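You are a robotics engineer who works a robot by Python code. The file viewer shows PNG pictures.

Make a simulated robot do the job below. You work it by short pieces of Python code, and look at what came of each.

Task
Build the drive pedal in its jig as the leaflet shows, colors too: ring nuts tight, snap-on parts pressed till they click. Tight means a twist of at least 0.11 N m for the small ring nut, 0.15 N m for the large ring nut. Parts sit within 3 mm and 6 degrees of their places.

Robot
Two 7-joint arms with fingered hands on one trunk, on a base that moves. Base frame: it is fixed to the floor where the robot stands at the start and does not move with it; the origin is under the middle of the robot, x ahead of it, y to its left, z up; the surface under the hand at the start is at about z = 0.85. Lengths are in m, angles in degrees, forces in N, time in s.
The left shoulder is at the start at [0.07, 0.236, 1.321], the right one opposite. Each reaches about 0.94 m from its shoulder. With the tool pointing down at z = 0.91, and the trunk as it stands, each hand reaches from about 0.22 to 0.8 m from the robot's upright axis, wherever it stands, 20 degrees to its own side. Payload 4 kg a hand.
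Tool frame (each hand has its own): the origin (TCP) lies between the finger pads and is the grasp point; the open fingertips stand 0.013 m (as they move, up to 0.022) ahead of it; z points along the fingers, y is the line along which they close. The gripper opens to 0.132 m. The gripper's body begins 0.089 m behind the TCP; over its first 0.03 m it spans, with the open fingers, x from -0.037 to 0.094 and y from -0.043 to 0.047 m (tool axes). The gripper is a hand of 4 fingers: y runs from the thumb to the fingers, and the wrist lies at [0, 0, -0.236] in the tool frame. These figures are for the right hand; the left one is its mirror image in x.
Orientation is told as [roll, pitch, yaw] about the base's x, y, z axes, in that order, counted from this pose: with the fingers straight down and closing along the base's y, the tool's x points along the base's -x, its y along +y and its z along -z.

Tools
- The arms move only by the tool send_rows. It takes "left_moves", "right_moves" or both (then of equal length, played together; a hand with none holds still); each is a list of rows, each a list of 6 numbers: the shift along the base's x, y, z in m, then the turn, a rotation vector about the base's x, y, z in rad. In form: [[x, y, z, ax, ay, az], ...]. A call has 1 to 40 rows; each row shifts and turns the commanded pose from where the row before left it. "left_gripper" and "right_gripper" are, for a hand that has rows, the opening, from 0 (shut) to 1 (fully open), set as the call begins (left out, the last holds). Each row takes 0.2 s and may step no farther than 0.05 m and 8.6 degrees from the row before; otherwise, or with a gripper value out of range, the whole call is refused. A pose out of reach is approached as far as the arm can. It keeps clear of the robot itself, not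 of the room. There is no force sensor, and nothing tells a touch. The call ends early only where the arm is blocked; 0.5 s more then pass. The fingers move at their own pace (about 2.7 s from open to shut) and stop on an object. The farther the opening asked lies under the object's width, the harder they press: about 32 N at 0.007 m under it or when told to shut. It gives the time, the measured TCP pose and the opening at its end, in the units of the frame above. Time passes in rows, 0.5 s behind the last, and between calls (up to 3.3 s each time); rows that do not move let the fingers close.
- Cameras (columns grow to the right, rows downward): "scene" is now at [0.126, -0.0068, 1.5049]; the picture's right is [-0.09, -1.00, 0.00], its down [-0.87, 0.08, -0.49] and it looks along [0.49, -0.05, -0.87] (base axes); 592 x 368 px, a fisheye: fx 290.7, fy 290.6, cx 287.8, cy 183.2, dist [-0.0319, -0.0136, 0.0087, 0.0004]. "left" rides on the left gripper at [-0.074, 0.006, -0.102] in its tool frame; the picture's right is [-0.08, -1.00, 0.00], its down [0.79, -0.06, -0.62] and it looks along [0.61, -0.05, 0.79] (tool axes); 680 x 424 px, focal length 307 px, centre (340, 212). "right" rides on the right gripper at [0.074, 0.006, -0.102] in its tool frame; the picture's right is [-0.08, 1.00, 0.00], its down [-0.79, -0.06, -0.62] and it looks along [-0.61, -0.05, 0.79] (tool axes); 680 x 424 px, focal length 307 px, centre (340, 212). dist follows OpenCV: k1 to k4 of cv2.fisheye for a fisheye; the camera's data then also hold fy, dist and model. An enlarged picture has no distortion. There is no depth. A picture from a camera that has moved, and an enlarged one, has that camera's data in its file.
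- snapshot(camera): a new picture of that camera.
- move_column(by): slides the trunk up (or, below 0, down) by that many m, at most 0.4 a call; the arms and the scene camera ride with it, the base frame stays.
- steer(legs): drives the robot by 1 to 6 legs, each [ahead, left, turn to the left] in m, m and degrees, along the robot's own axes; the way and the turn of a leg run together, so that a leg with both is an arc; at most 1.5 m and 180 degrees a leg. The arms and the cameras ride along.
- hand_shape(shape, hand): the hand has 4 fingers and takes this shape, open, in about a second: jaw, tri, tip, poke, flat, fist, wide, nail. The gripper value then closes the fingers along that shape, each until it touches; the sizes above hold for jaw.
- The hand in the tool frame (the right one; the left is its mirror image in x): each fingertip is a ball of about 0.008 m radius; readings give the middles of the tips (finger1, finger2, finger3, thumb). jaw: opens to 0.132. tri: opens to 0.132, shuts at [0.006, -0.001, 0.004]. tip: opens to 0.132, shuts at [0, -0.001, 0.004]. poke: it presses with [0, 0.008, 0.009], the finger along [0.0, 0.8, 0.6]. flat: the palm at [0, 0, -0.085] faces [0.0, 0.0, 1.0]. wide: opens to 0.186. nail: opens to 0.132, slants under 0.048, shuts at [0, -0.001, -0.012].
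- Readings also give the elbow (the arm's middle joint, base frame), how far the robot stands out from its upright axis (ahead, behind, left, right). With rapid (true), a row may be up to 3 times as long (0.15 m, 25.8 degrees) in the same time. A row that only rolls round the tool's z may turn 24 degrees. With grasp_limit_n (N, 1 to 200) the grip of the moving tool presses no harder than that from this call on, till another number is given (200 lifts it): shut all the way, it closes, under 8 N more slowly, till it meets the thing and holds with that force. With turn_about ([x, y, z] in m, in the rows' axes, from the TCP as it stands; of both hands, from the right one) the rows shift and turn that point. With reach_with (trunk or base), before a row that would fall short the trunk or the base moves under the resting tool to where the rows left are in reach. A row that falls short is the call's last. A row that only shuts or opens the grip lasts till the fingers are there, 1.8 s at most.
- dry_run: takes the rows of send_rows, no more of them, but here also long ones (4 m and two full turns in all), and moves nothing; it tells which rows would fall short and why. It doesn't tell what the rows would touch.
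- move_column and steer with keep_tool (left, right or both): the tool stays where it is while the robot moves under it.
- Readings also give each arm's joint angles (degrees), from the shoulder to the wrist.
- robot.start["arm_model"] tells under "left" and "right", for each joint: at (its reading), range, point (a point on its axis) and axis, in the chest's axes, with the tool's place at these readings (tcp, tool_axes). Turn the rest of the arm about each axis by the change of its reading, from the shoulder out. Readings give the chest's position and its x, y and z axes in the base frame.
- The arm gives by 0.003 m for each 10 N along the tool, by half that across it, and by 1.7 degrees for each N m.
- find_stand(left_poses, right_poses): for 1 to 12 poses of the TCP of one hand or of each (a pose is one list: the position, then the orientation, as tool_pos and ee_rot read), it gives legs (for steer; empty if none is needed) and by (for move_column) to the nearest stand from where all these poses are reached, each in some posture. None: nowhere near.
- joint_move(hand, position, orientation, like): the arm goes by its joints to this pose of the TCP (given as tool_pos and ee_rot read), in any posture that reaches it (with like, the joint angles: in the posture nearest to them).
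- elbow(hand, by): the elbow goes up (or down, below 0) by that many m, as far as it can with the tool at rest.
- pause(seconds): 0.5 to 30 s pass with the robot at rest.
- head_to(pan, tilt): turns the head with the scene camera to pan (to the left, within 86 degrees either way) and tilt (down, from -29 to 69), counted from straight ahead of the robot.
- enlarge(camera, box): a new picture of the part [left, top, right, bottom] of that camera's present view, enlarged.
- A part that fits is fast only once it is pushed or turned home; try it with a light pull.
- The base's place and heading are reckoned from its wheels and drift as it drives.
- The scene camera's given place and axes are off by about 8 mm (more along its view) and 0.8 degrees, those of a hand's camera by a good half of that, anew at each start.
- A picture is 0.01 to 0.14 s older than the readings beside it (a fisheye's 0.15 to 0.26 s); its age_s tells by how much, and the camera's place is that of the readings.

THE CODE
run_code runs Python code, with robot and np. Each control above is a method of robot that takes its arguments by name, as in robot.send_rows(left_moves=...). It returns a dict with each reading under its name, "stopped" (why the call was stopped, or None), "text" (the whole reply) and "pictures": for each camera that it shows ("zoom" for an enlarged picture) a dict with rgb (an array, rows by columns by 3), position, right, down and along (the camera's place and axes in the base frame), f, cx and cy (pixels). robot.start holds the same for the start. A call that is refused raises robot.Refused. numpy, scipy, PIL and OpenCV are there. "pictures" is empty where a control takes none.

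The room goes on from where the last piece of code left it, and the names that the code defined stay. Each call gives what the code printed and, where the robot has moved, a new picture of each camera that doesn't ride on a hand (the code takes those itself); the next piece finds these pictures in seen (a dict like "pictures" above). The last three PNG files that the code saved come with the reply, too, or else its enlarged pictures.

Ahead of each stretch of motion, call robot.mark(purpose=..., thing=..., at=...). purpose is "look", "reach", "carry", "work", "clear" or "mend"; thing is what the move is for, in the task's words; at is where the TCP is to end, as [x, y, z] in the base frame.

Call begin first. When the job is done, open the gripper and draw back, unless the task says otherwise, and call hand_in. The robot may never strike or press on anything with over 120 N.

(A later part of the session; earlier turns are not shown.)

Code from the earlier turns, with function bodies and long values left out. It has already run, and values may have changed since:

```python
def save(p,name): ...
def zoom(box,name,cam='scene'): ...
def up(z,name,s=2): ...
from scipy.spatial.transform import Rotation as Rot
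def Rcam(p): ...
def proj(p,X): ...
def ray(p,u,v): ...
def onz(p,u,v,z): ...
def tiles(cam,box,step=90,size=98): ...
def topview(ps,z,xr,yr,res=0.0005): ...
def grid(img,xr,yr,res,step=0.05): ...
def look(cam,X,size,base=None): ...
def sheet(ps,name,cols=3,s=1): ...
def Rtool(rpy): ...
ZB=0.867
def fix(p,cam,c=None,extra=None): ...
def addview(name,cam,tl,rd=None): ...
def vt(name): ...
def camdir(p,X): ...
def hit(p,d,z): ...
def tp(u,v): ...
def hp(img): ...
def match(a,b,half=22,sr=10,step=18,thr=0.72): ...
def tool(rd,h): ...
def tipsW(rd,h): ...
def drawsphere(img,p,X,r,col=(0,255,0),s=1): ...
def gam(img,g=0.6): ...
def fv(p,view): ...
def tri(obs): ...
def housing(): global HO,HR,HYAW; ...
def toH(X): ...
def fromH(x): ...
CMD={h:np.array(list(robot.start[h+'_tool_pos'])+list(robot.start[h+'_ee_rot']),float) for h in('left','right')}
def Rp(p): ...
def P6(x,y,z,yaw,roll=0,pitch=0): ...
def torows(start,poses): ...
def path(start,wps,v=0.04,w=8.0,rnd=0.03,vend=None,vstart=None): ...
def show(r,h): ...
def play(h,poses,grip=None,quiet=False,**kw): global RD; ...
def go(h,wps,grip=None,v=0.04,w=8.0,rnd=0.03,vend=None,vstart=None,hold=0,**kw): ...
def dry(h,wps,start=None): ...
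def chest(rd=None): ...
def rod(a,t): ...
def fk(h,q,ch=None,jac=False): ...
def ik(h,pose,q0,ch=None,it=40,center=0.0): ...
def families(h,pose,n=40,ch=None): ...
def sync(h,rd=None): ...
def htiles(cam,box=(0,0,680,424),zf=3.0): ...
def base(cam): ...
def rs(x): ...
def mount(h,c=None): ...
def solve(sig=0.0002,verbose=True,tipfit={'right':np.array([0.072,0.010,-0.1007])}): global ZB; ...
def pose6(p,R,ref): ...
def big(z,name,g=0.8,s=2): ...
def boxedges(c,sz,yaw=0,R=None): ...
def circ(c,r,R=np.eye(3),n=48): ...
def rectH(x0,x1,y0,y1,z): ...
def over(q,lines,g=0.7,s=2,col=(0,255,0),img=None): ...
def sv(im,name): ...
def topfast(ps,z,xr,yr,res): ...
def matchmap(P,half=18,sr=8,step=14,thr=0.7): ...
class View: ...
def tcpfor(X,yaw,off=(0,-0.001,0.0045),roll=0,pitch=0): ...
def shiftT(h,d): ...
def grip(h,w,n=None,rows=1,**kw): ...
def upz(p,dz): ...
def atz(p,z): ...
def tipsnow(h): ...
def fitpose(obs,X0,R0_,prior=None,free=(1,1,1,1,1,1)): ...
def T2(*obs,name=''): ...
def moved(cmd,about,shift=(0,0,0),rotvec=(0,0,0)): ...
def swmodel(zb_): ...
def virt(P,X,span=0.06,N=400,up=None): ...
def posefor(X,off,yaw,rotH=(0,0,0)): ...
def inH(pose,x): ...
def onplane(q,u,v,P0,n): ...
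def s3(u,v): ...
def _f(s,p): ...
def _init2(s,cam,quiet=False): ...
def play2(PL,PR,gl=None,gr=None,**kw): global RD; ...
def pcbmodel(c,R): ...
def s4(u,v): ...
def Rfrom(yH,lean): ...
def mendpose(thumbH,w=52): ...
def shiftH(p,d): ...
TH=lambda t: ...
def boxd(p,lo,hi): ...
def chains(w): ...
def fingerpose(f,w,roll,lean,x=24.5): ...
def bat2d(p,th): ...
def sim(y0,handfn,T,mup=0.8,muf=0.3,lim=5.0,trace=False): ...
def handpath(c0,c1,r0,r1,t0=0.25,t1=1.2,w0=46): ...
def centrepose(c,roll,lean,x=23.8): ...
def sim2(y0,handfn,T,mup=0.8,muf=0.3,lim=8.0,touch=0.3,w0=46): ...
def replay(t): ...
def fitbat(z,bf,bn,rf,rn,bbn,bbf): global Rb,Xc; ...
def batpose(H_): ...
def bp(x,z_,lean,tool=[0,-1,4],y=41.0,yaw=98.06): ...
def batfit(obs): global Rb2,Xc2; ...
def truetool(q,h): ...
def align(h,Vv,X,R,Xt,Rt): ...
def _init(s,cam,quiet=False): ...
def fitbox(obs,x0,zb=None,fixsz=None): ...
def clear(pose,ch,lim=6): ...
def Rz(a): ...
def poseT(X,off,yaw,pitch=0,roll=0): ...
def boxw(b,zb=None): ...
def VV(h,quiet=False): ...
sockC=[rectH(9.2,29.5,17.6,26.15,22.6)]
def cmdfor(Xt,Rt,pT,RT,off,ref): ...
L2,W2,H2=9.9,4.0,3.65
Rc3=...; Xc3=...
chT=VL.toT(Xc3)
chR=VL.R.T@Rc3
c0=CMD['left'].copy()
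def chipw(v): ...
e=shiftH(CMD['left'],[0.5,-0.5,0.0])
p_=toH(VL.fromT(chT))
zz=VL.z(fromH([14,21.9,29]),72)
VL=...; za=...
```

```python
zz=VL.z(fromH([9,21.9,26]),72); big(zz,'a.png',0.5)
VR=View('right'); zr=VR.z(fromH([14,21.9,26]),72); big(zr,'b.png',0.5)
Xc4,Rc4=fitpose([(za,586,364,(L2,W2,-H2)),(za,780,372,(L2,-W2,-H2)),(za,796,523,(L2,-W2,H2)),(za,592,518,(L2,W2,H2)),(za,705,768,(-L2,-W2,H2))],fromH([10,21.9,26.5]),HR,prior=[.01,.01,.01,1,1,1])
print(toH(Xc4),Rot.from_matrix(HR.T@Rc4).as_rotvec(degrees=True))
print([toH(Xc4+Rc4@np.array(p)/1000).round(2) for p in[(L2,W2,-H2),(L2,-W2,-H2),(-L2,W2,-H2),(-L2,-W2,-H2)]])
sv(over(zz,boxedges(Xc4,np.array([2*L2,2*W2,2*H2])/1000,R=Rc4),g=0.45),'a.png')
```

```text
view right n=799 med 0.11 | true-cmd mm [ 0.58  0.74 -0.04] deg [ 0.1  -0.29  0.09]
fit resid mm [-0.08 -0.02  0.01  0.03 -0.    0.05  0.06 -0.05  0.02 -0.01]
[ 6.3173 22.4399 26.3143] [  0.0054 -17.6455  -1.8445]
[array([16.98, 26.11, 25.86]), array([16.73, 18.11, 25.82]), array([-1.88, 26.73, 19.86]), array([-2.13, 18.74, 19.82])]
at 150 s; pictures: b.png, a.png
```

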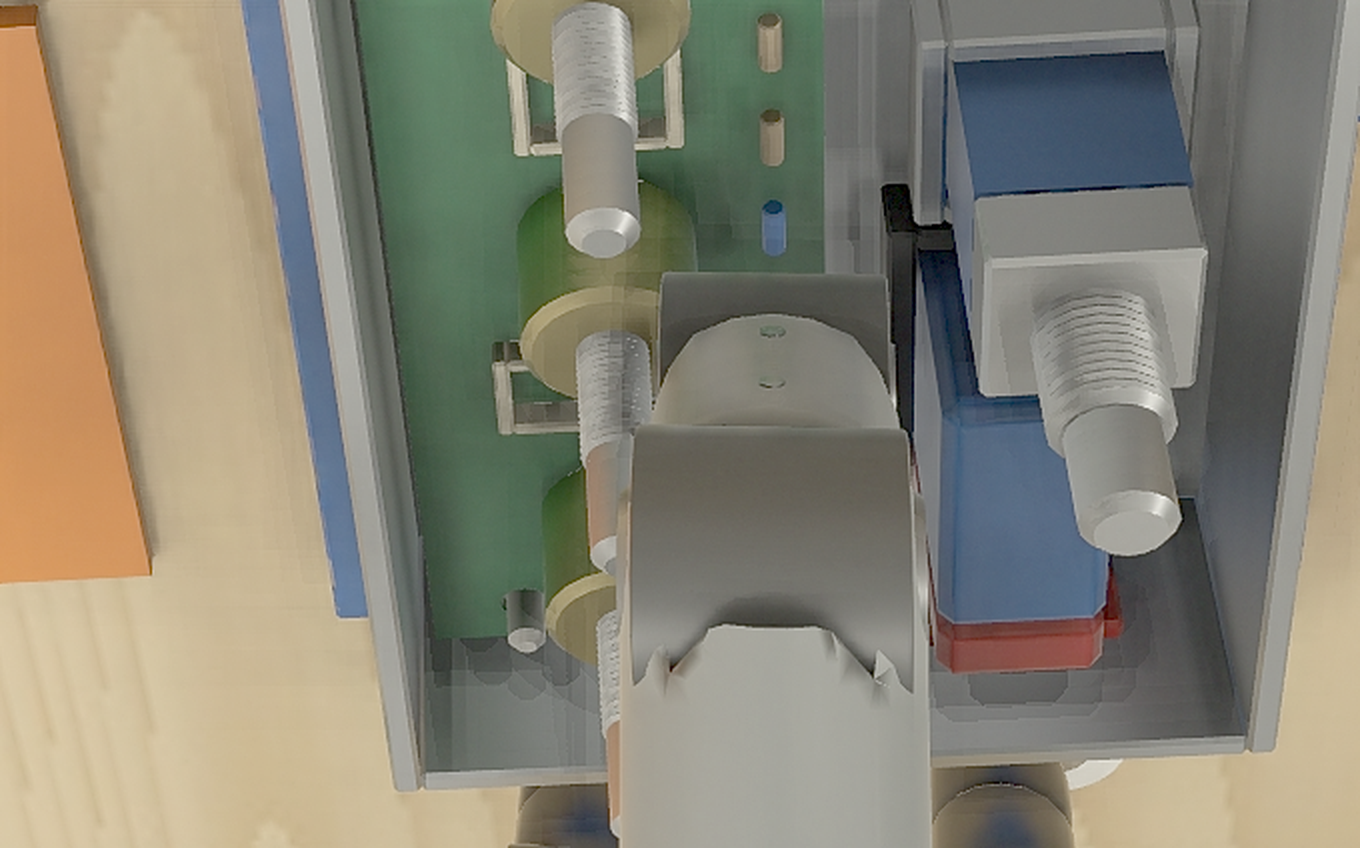

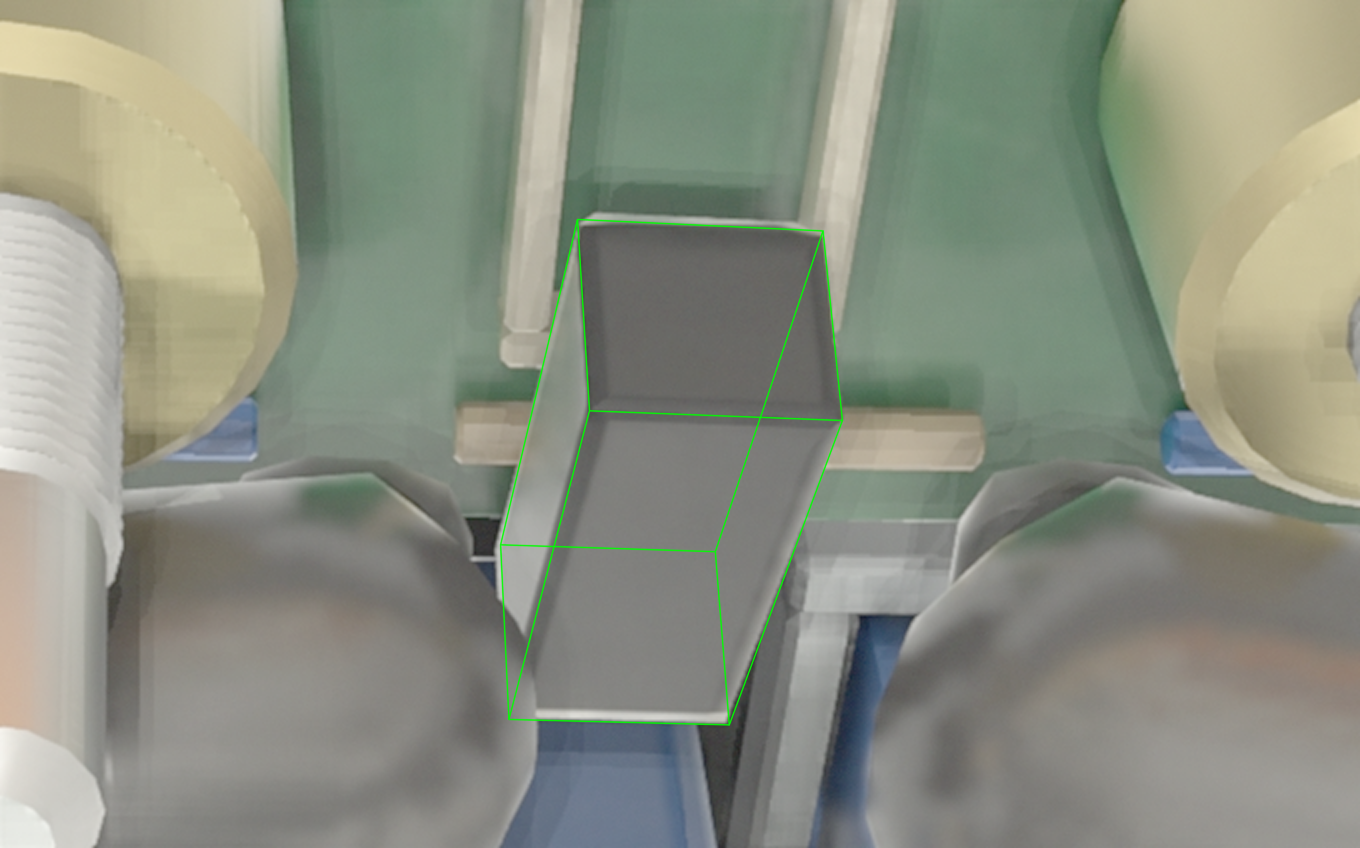

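```python
NT=[0,-1.0,-2.8]   # between the nail tips
offL=np.array([-2.3,-0.86,0.05])/1000
e=poseT(fromH([-1.0,22.7,25.3]),NT,HYAW-1.8,-6,0); print(e, inH(e,[0,-1,-12]), Rtool(e[3:])[:,2]@HR)
e[:3]-=offL
c0=CMD['left'].copy(); m=(c0+e)/2; m[2]=c0[2]
robot.mark(purpose='mend',thing='black chip',at=[float(x) for x in e[:3]])
play('left',[m,upz(e,0.001),e])
VL=VV('left'); print(toH(VL.fromT(NT)))
zz=VL.z(fromH([6,21.9,26]),72); sv(over(zz,boxedges(Xc4,np.array([2*L2,2*W2,2*H2])/1000,R=Rc4),g=0.45),'a.png')
```

```text
[ 0.4197 -0.013   0.8927 -0.     -6.      6.2589] [-1.9612 22.7302 34.4496] [ 0.1045 -0.0033 -0.9945]
left t=151.2 [ 0.4197 -0.0113  0.8906] [ 0.  -6.2  6.3] off mm [-2.3  0.9 -2. ] deg [ 0.  -0.2  0. ] w 0.0108 stop None
view left n=47 med 0.06 | true-cmd mm [-1.99  0.28 -0.69] deg [ 0.06 -0.03 -0.04]
[-0.5314 23.7865 24.5617]
at 151 s; pictures: scene, a.png
```

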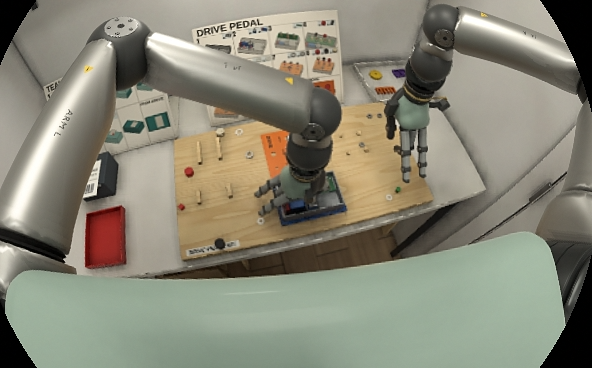

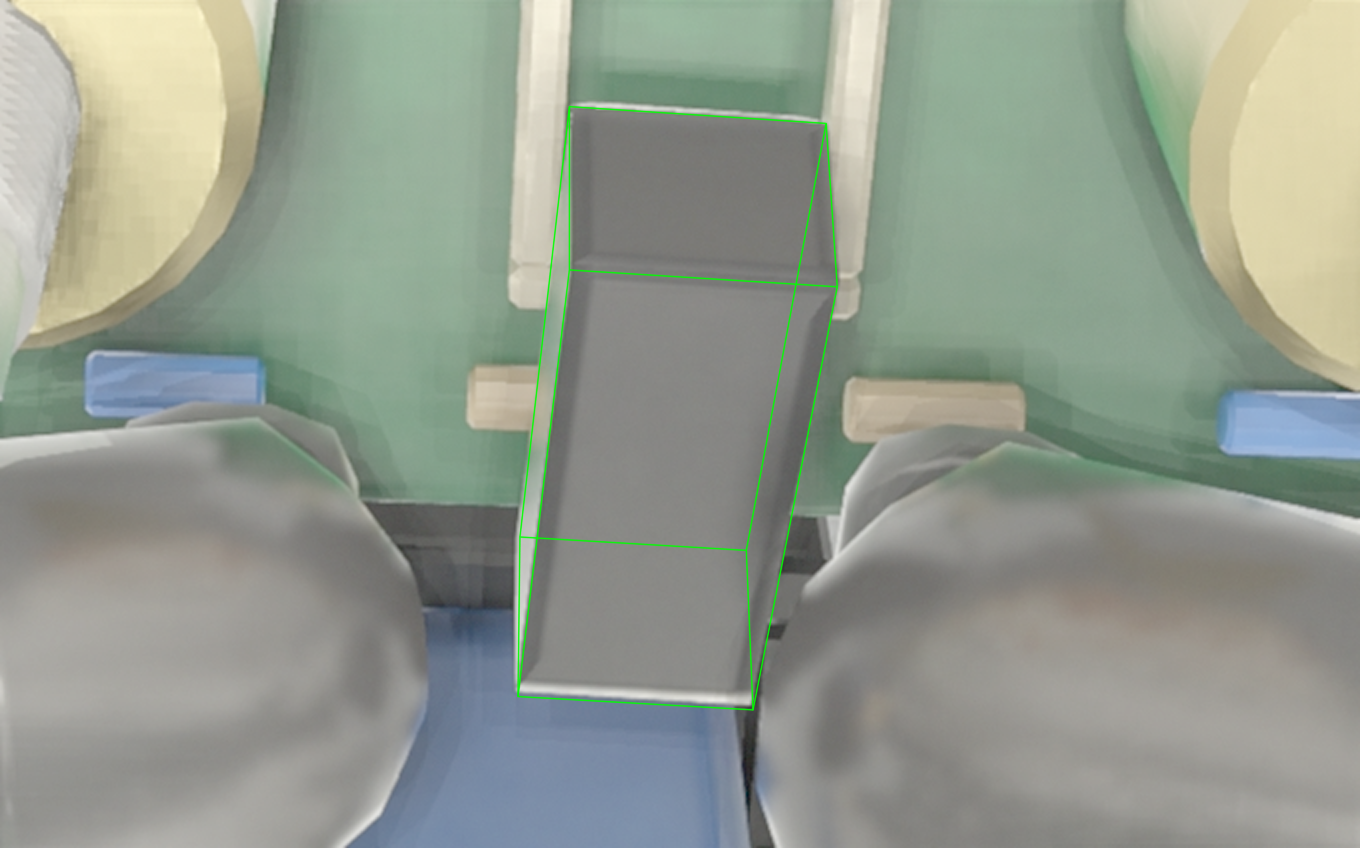

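```python
e=shiftH(CMD['left'],[-0.2,-1.5,1.0])
robot.mark(purpose='mend',thing='black chip',at=[float(x) for x in e[:3]])
play('left',[e],quiet=True)
VL=VV('left'); p_=toH(VL.fromT(NT)); print(p_)
zz=VL.z(fromH([6,21.9,26]),72); sv(over(zz,boxedges(Xc4,np.array([2*L2,2*W2,2*H2])/1000,R=Rc4),g=0.45),'a.png')
if abs(p_[1]-22.4)<0.5:
    grip('left',0.0,4)
    VL=VV('left'); print(toH(VL.fromT(NT)))
    zz=VL.z(fromH([6,21.9,26]),72); sv(over(zz,boxedges(Xc4,np.array([2*L2,2*W2,2*H2])/1000,R=Rc4),g=0.45),'b.png')
```

```text
view left n=56 med 0.05 | true-cmd mm [-2.45 -0.81 -0.14] deg [ 0.05  0.03 -0.03]
[-1.3388 21.2712 26.1098]
at 152 s; pictures: scene, a.png
```

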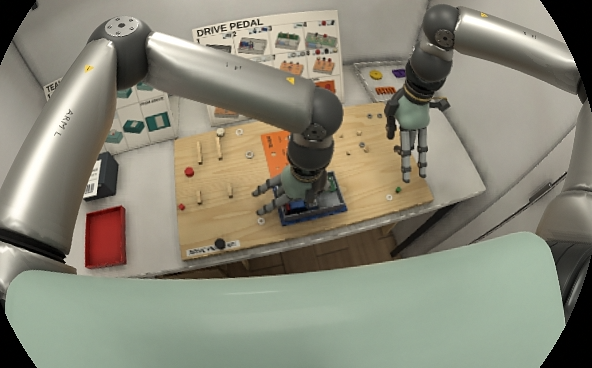

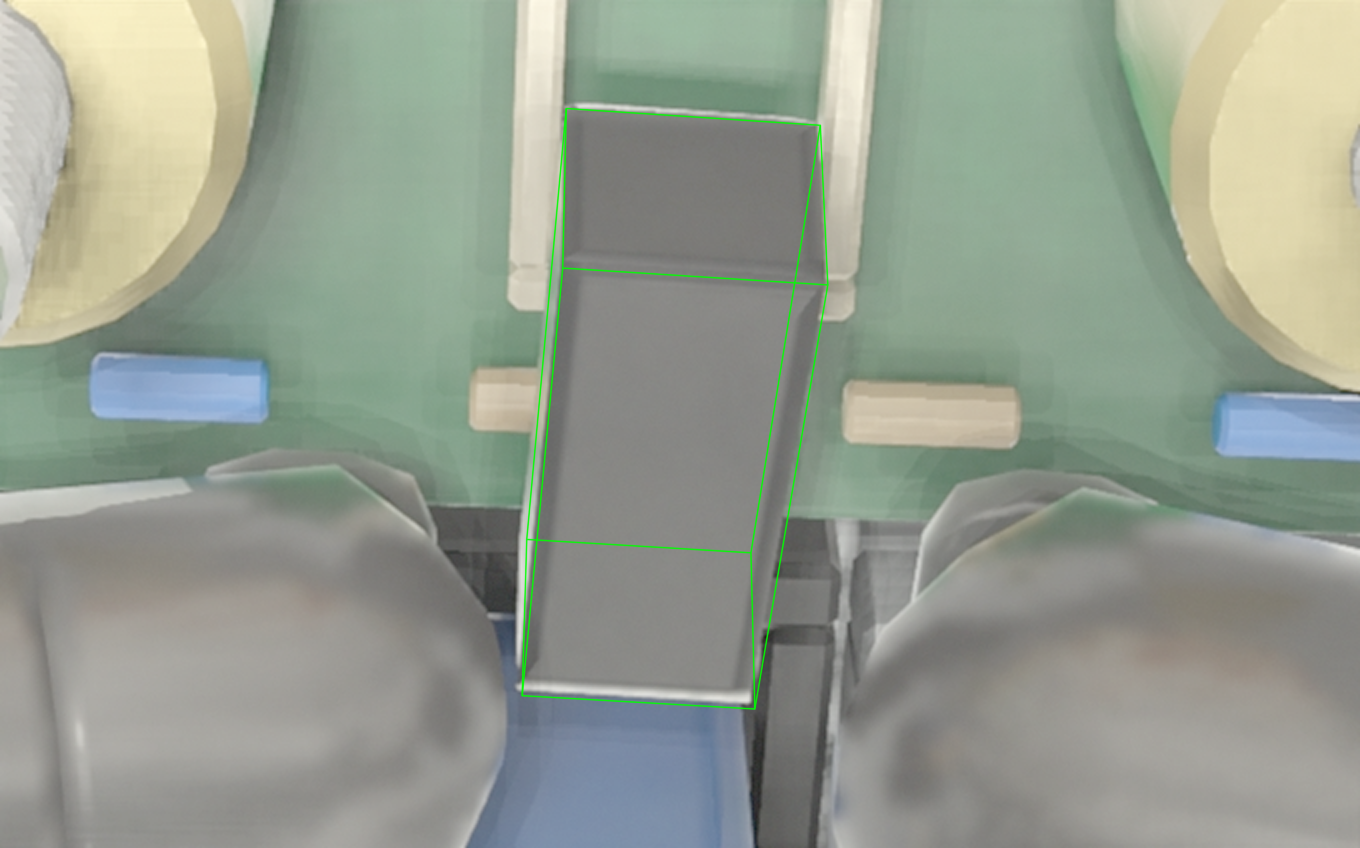

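```python
e=shiftH(CMD['left'],[0.4,1.15,-0.8])
robot.mark(purpose='mend',thing='black chip',at=[float(x) for x in e[:3]])
play('left',[e],quiet=True)
grip('left',0.0,4)
VL=VV('left'); print(toH(VL.fromT(NT)))
zz=VL.z(fromH([6,21.9,26]),72); sv(over(zz,boxedges(Xc4,np.array([2*L2,2*W2,2*H2])/1000,R=Rc4),g=0.45),'b.png')
```

```text
left t=153.4 [ 0.4193 -0.0128  0.8929] [ 0.1 -6.2  6.3] off mm [-3.  -0.3  0.1] deg [ 0.1 -0.2  0. ] w 0.003 stop None
  tips [-0.0004, 0.0082, -0.0109] [0.0007, -0.012, -0.0127]
view left n=53 med 0.05 | true-cmd mm [-2.58 -0.92 -0.05] deg [ 0.03 -0.01 -0.04]
[-1.0833 22.3238 25.3958]
at 153 s; pictures: scene, b.png
```

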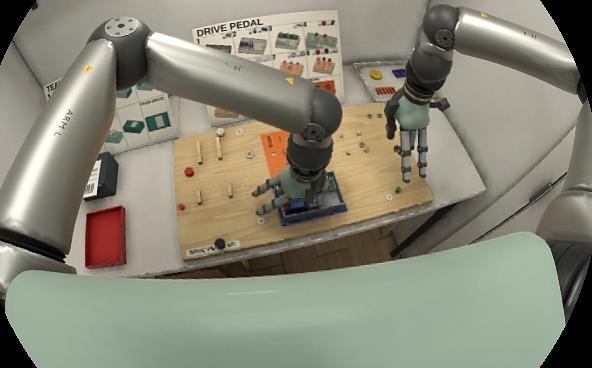

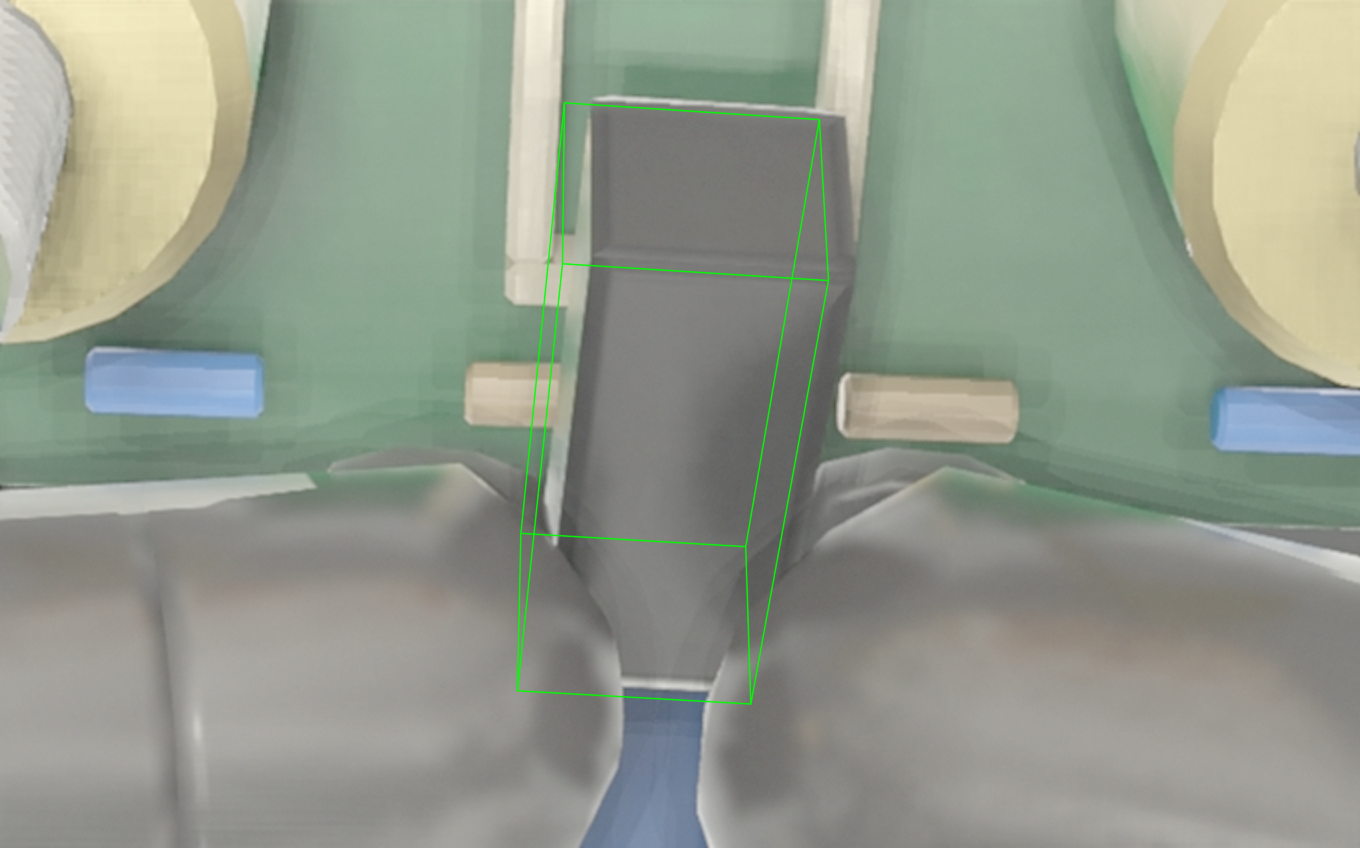

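```python
Xc4,Rc4=fitpose([(zz,590,97,(L2,W2,-H2)),(zz,846,114,(L2,-W2,-H2)),(zz,856,270,(L2,-W2,H2)),(zz,591,255,(L2,W2,H2)),(zz,667,689,(-L2,0,H2))],Xc4,Rc4,prior=[.002,.002,.0005,.1,.1,.1])
print(toH(Xc4),Rot.from_matrix(HR.T@Rc4).as_rotvec(degrees=True))
print([toH(onz(zz,u/2,v/2,ZB+0.0226)).round(2)[:2] for u,v in[(516,10),(879,10),(505,298),(540,304),(535,262)]])
chT=VL.toT(Xc4); chR=VL.R.T@Rc4
```

```text
fit resid mm [ 0.04 -0.02  0.01 -0.11  0.    0.03 -0.03  0.05 -0.02  0.06]
[ 6.5402 21.4831 26.1589] [ -0.1757 -17.6024  -1.0929]
[array([18.69, 27.68]), array([19.16, 16.19]), array([ 8.62, 27.67]), array([ 8.44, 26.5 ]), array([ 9.97, 26.73])]
at 153 s; pictures: none, as the robot has not moved
```

```python
offL=np.array([-2.5,-0.9,-0.05])/1000
e=cmdfor(fromH([11.0,21.93,27.25]),HR@Rot.from_euler('y',-12,degrees=True).as_matrix(),chT,chR,offL,CMD['left'])
c0=CMD['left'].copy()
robot.mark(purpose='mend',thing='black chip',at=[float(x) for x in e[:3]])
play('left',[upz(c0*0.67+e*0.33,0.0008),upz(c0*0.33+e*0.67,0.0008),e,e,e])
VL=VV('left'); p_=toH(VL.fromT(chT)); print(p_,Rot.from_matrix(HR.T@VL.R@chR).as_rotvec(degrees=True))
sockC=[rectH(9.95,30.25,17.65,26.2,22.6)]
zz=VL.z(fromH([12,21.9,26]),72); sv(over(zz,sockC,col=(255,0,255),img=over(zz,chipw(VL),g=0.5)),'a.png')
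```

```text
left t=154.6 [ 0.4231 -0.0116  0.8942] [ 0.  -0.5  7.5] off mm [-3.1  0.  -0.4] deg [ 0.  -0.1  0.2] w 0.0027 stop None
view left n=47 med 0.06 | true-cmd mm [-2.98 -1.18 -0.02] deg [-0.12 -0.03  0.19]
[10.4916 21.7546 27.2877] [ -0.0968 -12.0298   0.197 ]
at 155 s; pictures: scene, a.png
```

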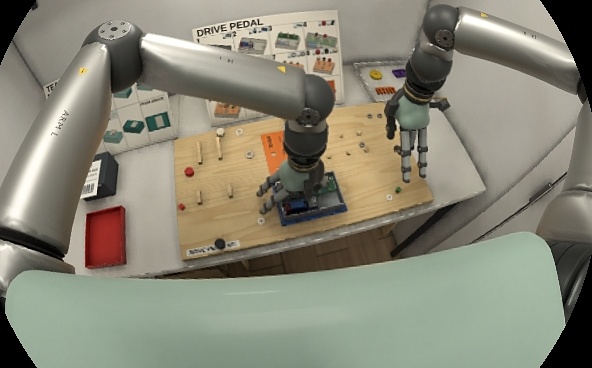

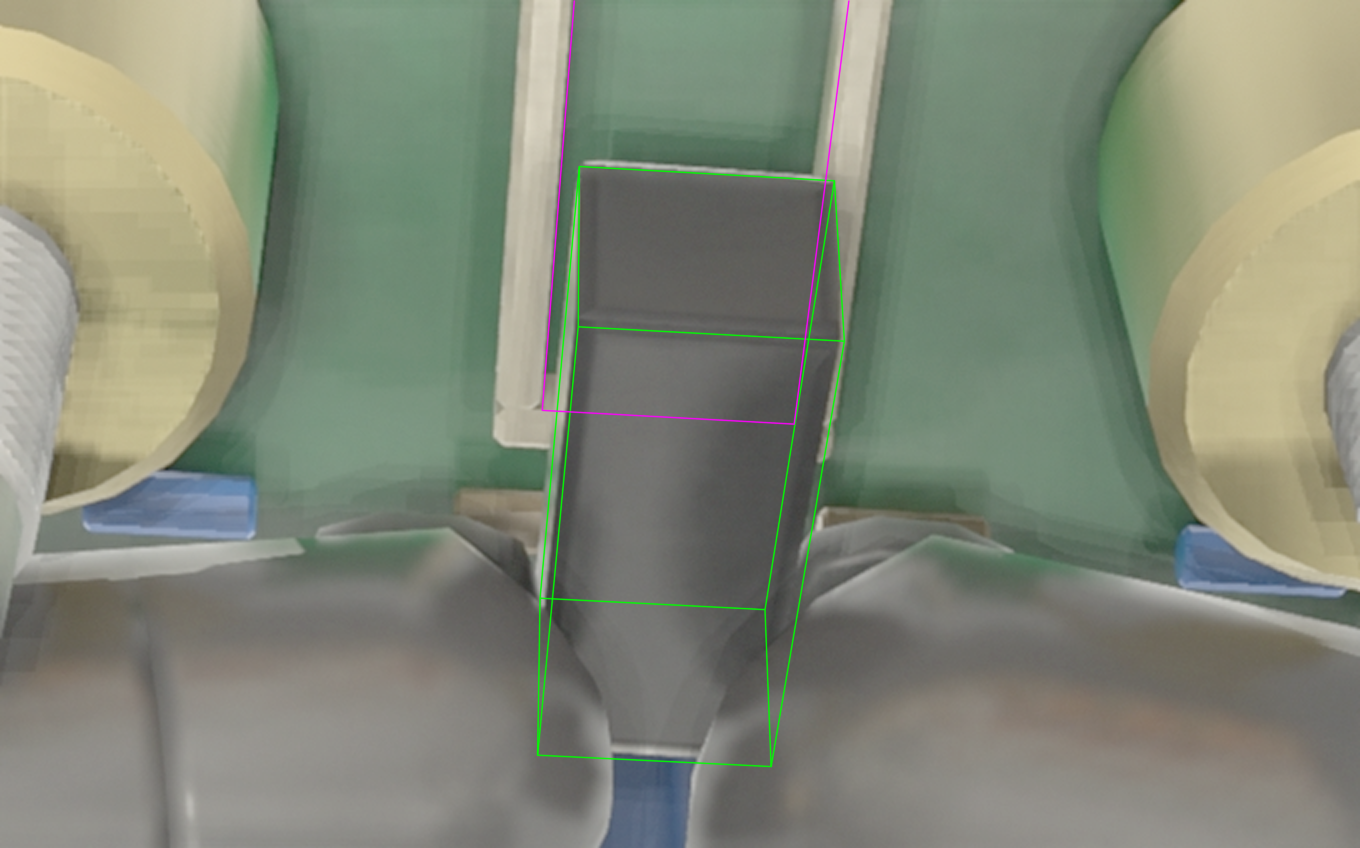

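```python
robot.mark(purpose='mend',thing='black chip',at=[float(x) for x in CMD['left'][:3]])
grip('left',0.008,200)
VL=VV('left'); zz=VL.z(fromH([12,21.9,26]),72); sv(over(zz,sockC,col=(255,0,255),g=0.5),'a.png')
```

```text
left t=155.6 [ 0.4232 -0.0115  0.8942] [ 0.  -0.5  7.5] off mm [-3.   0.1 -0.4] deg [ 0.  -0.1  0.2] w 0.0072 stop None
  tips [-0.0003, 0.0113, -0.011] [0.0003, -0.0136, -0.0123]
view left n=46 med 0.06 | true-cmd mm [-2.78 -1.13  0.05] deg [-0.07 -0.07  0.19]
at 156 s; pictures: scene, a.png
```

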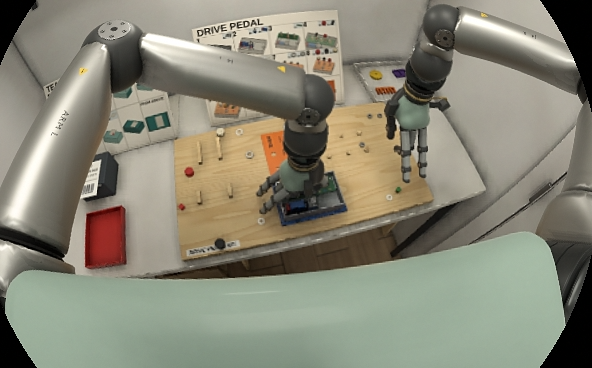

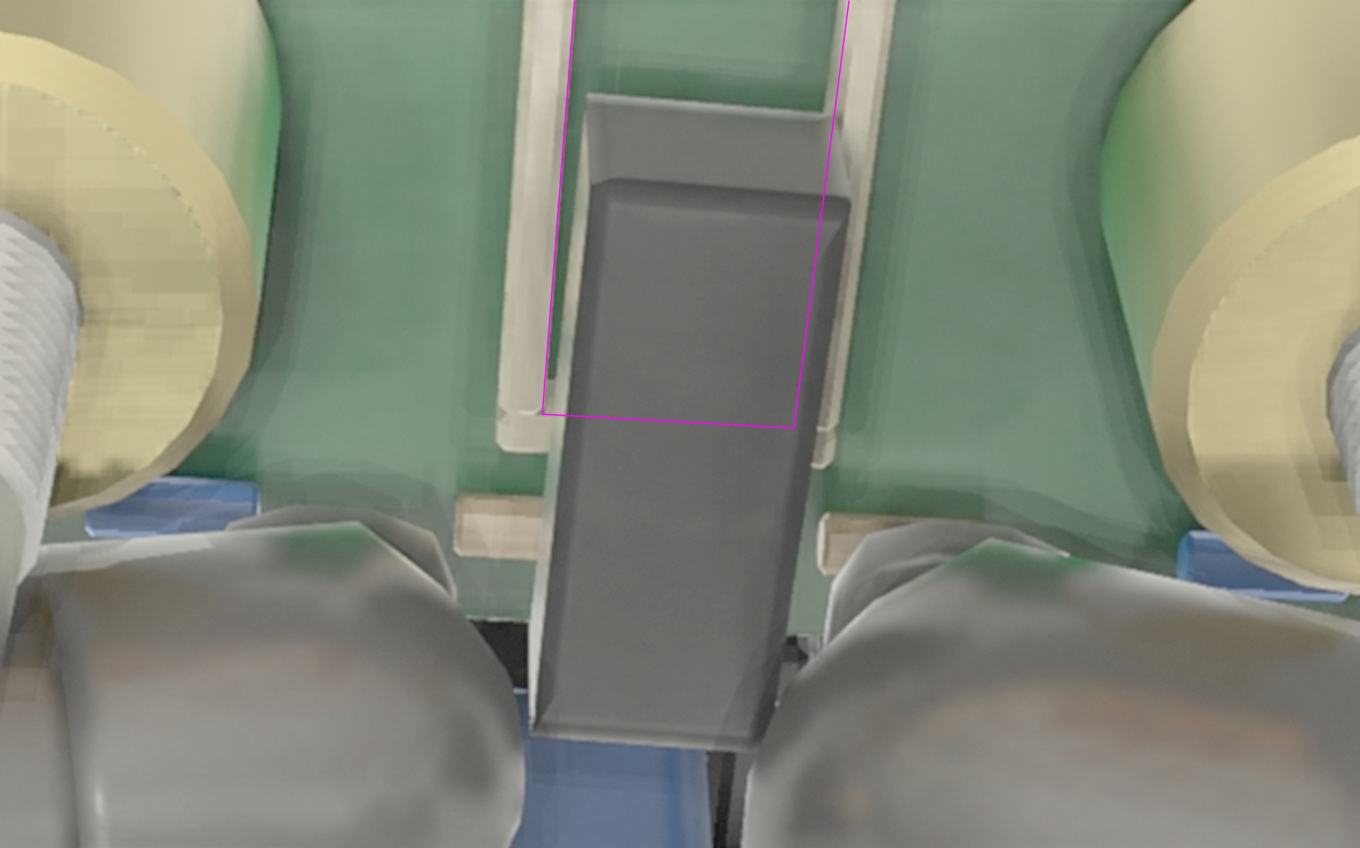

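```python
e=shiftH(CMD['left'],[-0.2,0.3,1.0])
robot.mark(purpose='mend',thing='black chip',at=[float(x) for x in e[:3]])
play('left',[e],quiet=True)
grip('left',0.0,4)
VL=VV('left'); zz=VL.z(fromH([12,21.9,26]),72); sv(over(zz,sockC,col=(255,0,255),g=0.5),'a.png'); print(toH(VL.fromT(NT)))
```

```text
left t=157.3 [ 0.4245 -0.0114  0.8948] [ 0.  -0.5  7.5] off mm [-1.5 -0.  -0.8] deg [ 0.  -0.1  0.2] w 0.0036 stop None
  tips [-0.0005, 0.0087, -0.012] [-0.0001, -0.0113, -0.013]
view left n=58 med 0.06 | true-cmd mm [-2.13 -0.43 -0.13] deg [-0.05 -0.    0.19]
[ 3.5597 23.3358 28.1572]
at 157 s; pictures: scene, a.png
```

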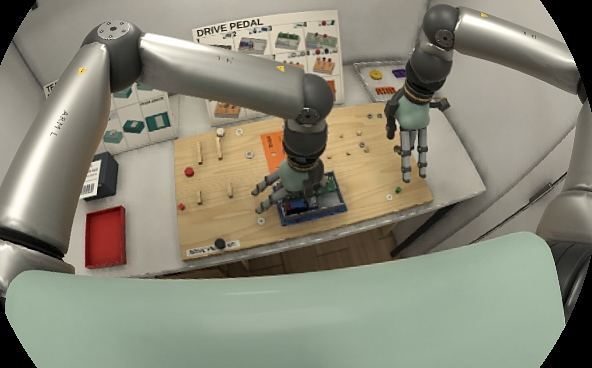

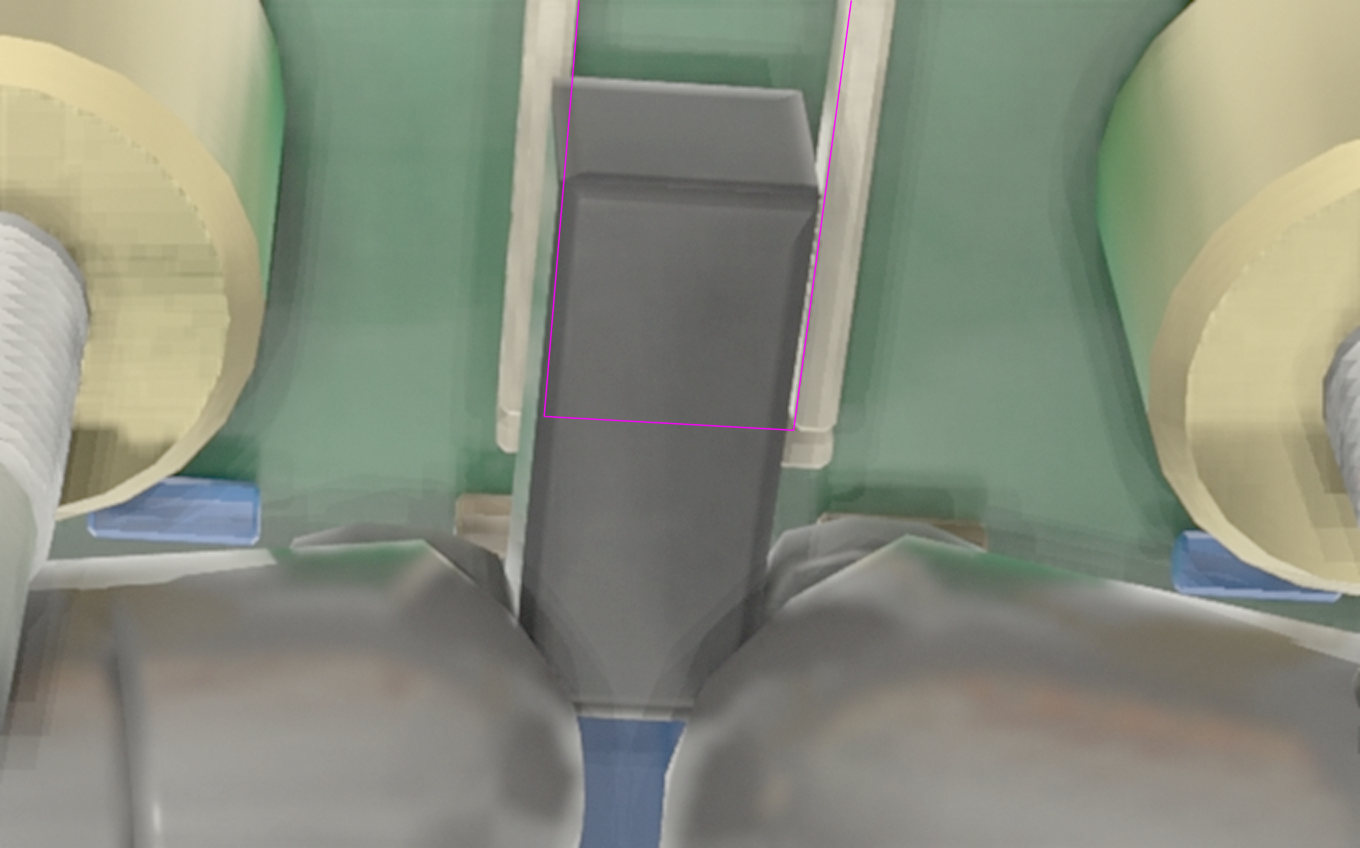

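```python
Xc4,Rc4=fitpose([(zz,553,76,(L2,W2,-H2)),(zz,802,90,(L2,-W2,-H2)),(zz,823,190,(L2,-W2,H2)),(zz,559,176,(L2,W2,H2)),(zz,632,720,(-L2,0,H2))],fromH([12,22.8,26.4]),HR,prior=[.002,.002,.0004,.1,.1,.05])
print(toH(Xc4),Rot.from_matrix(HR.T@Rc4).as_rotvec(degrees=True))
cs=[toH(Xc4+Rc4@np.array(p)/1000).round(2) for p in[(L2,W2,-H2),(L2,-W2,-H2),(-L2,W2,-H2),(-L2,-W2,-H2)]]; print(cs)
print([toH(onz(zz,u/2,v/2,ZB+0.0226)).round(2)[:2] for u,v in[(526,10),(894,10),(497,445),(831,462)]])
chT=VL.toT(Xc4); chR=VL.R.T@Rc4
```

```text
fit resid mm [ 0.01 -0.03 -0.01 -0.01 -0.04  0.03  0.03 -0.    0.01  0.01]
[12.8588 22.8106 26.3881] [ 0.7826  2.7336 -0.3353]
[array([22.6 , 26.81, 22.32]), array([22.55, 18.81, 22.22]), array([ 2.82, 26.92, 23.27]), array([ 2.77, 18.92, 23.16])]
[array([24.93, 27.84]), array([25.7 , 16.27]), array([ 8.7 , 27.73]), array([ 8.75, 16.22])]
at 157 s; pictures: none, as the robot has not moved
```

```python
c0=CMD['left'].copy(); e1=moved(shiftH(c0,[-0.5,-0.8,0.3]),c0[:3],rotvec=[0,0,0.3])
ab=fromH([10.0,22,22.9])-VL.off[:3]
e2=moved(e1,ab,HR@np.array([-0.5,0,0])/1000,HR[:,1]*2.5); e3=moved(e1,ab,HR@np.array([-0.9,0,0])/1000,HR[:,1]*4.5)
robot.mark(purpose='mend',thing='black chip',at=[float(x) for x in e3[:3]])
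play('left',[e1,e1,e2,e3,e3])
VL=VV('left'); p_=toH(VL.fromT(chT)); print(p_,Rot.from_matrix(HR.T@VL.R@chR).as_rotvec(degrees=True))
sockC=[rectH(10.2,30.5,17.75,26.3,22.6)]
zz=VL.z(fromH([12,21.9,26]),72); sv(over(zz,sockC,col=(255,0,255),img=over(zz,chipw(VL),g=0.5)),'a.png')
```

```text
left t=159.3 [ 0.4221 -0.0103  0.8979] [0.  4.1 7.6] off mm [-2.9  2.   1.4] deg [ 0.1  0.  -0. ] w 0.0033 stop None
view left n=47 med 0.06 | true-cmd mm [-2.55 -0.25 -0.41] deg [ 0.09  0.18 -0.03]
[11.3632 22.2564 26.1744] [ 0.913   7.4151 -0.2931]
at 159 s; pictures: scene, a.png
```

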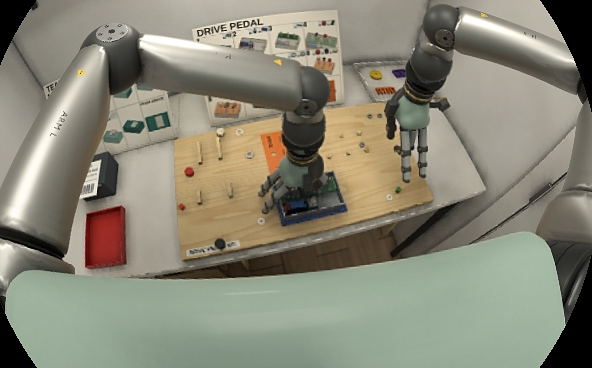

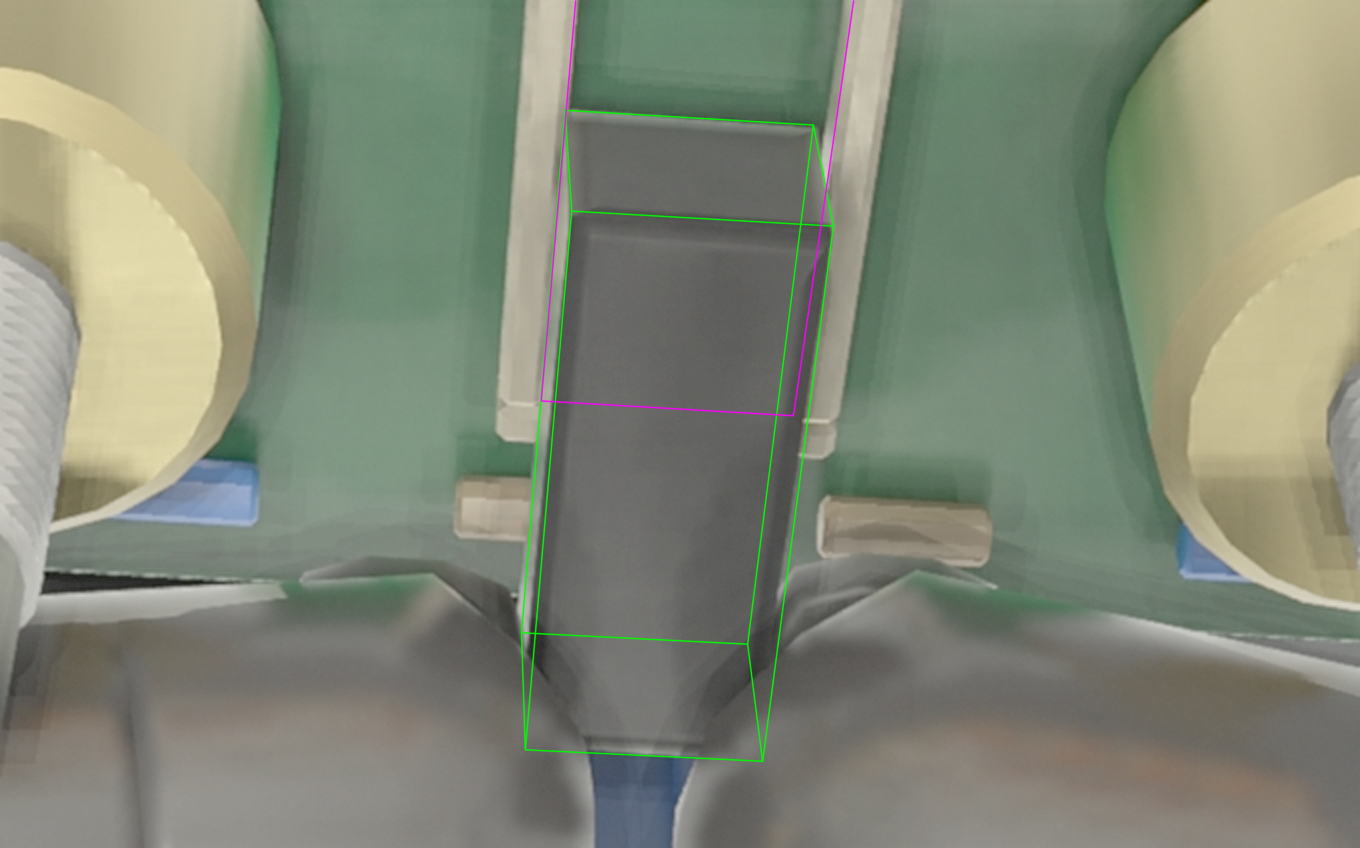

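```python
grip('left',0.008,200)
VL=VV('left'); zz=VL.z(fromH([12,21.9,26]),72); sv(over(zz,sockC,col=(255,0,255),g=0.5),'a.png')
```

```text
left t=160.6 [ 0.4221 -0.01    0.8977] [0.1 4.1 7.6] off mm [-2.9  2.3  1.2] deg [ 0.2  0.  -0. ] w 0.0074 stop None
  tips [-0.0009, 0.0124, -0.0108] [-0.0001, -0.0136, -0.0114]
view left n=59 med 0.08 | true-cmd mm [-2.55  0.02 -0.56] deg [ 0.14  0.18 -0.06]
at 161 s; pictures: scene, a.png
```

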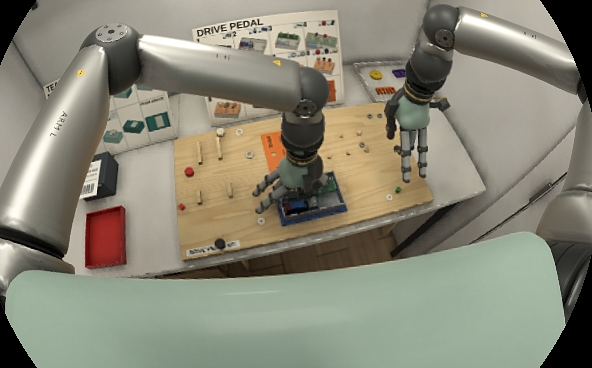

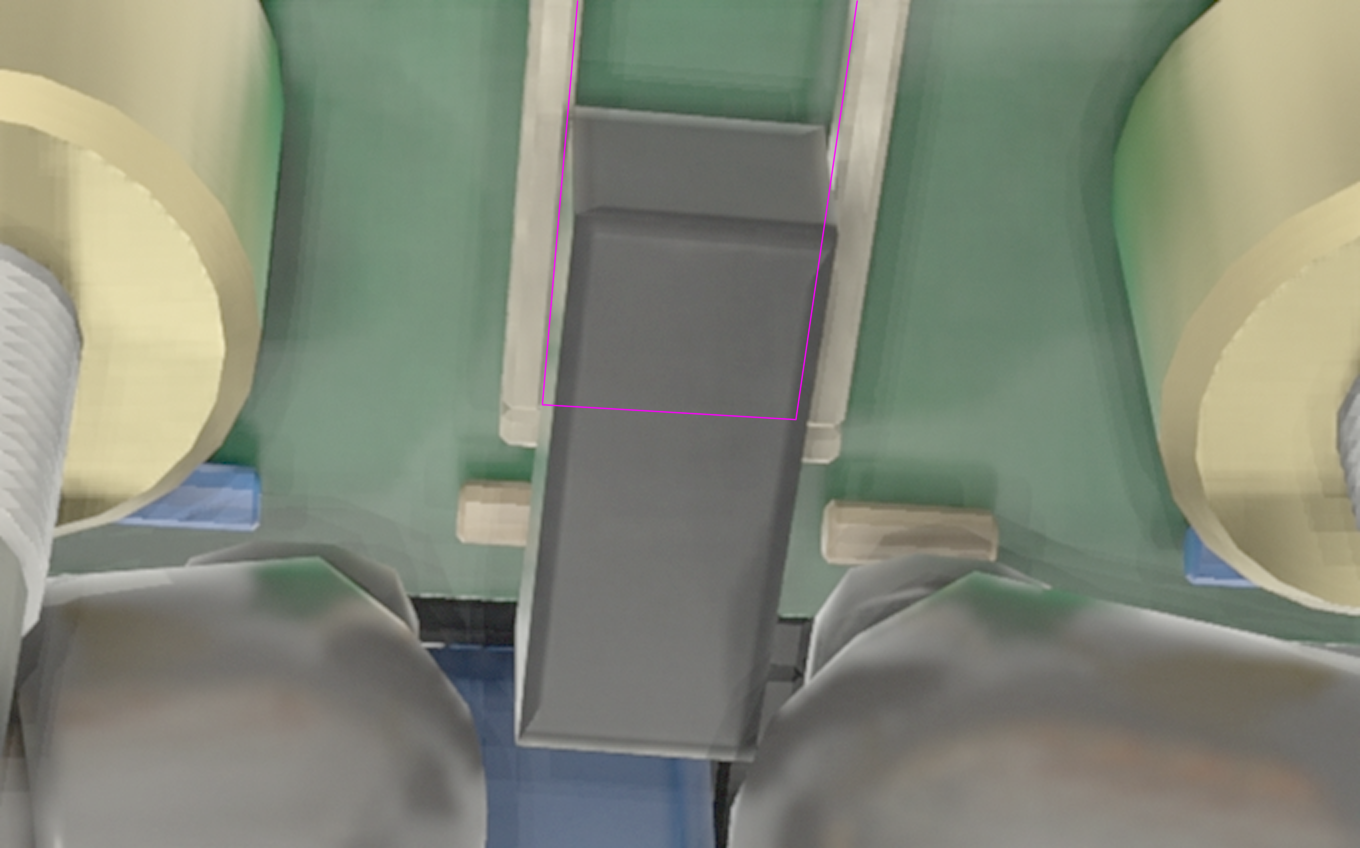

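```python
Xc4,Rc4=fitpose([(zz,572,105,(L2,W2,-H2)),(zz,825,124,(L2,-W2,-H2)),(zz,838,227,(L2,-W2,H2)),(zz,576,207,(L2,W2,H2)),(zz,516,746,(-L2,W2,H2)),(zz,755,762,(-L2,-W2,H2))],VL.fromT(chT),VL.R@chR,prior=[.002,.002,.001,.1,.1,.05])
print(toH(Xc4),Rot.from_matrix(HR.T@Rc4).as_rotvec(degrees=True))
cs=[toH(Xc4+Rc4@np.array(p)/1000).round(2) for p in[(L2,W2,-H2),(L2,-W2,-H2),(-L2,W2,-H2),(-L2,-W2,H2)]]; print(cs)
NT=[0,-1.4,-2.8]; offL=np.array([-2.4,-0.5,-0.2])/1000
e=poseT(fromH([-4.0,22.1,29.3]),NT,HYAW,0,0); e[:3]-=offL
c0=CMD['left'].copy()
robot.mark(purpose='work',thing='black chip',at=[float(x) for x in e[:3]])
play('left',[(c0+e)/2,e],quiet=True)
grip('left',0.0,6)
VL=VV('left'); zz=VL.z(fromH([10,21.9,26]),80); sv(over(zz,sockC,col=(255,0,255),img=over(zz,boxedges(Xc4,np.array([2*L2,2*W2,2*H2])/1000,R=Rc4),g=0.45)),'a.png'); print(toH(VL.fromT(NT)))
```

```text
fit resid mm [ 0.03 -0.04 -0.08  0.02  0.02  0.03 -0.01 -0.02  0.03 -0.03  0.01  0.03]
[11.5726 22.3348 26.1152] [-0.2074  6.9476 -1.2985]
[array([21.05, 26.1 , 21.28]), array([20.87, 18.1 , 21.31]), array([ 1.4 , 26.55, 23.67]), array([ 2.1 , 18.57, 30.96])]
left t=162.3 [ 0.4167 -0.0126  0.8965] [ 0.  -0.1  7.9] off mm [-2.2  0.6 -0.4] deg [ 0.  -0.1 -0.2] w 0.0 stop None
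  tips [0.0, 0.006, -0.0124] [0.0002, -0.0097, -0.0121]
view left n=61 med 0.07 | true-cmd mm [-2.08 -0.38 -0.41] deg [-0.03  0.01 -0.13]
[-3.6637 22.1798 29.0944]
at 162 s; pictures: scene, a.png
```

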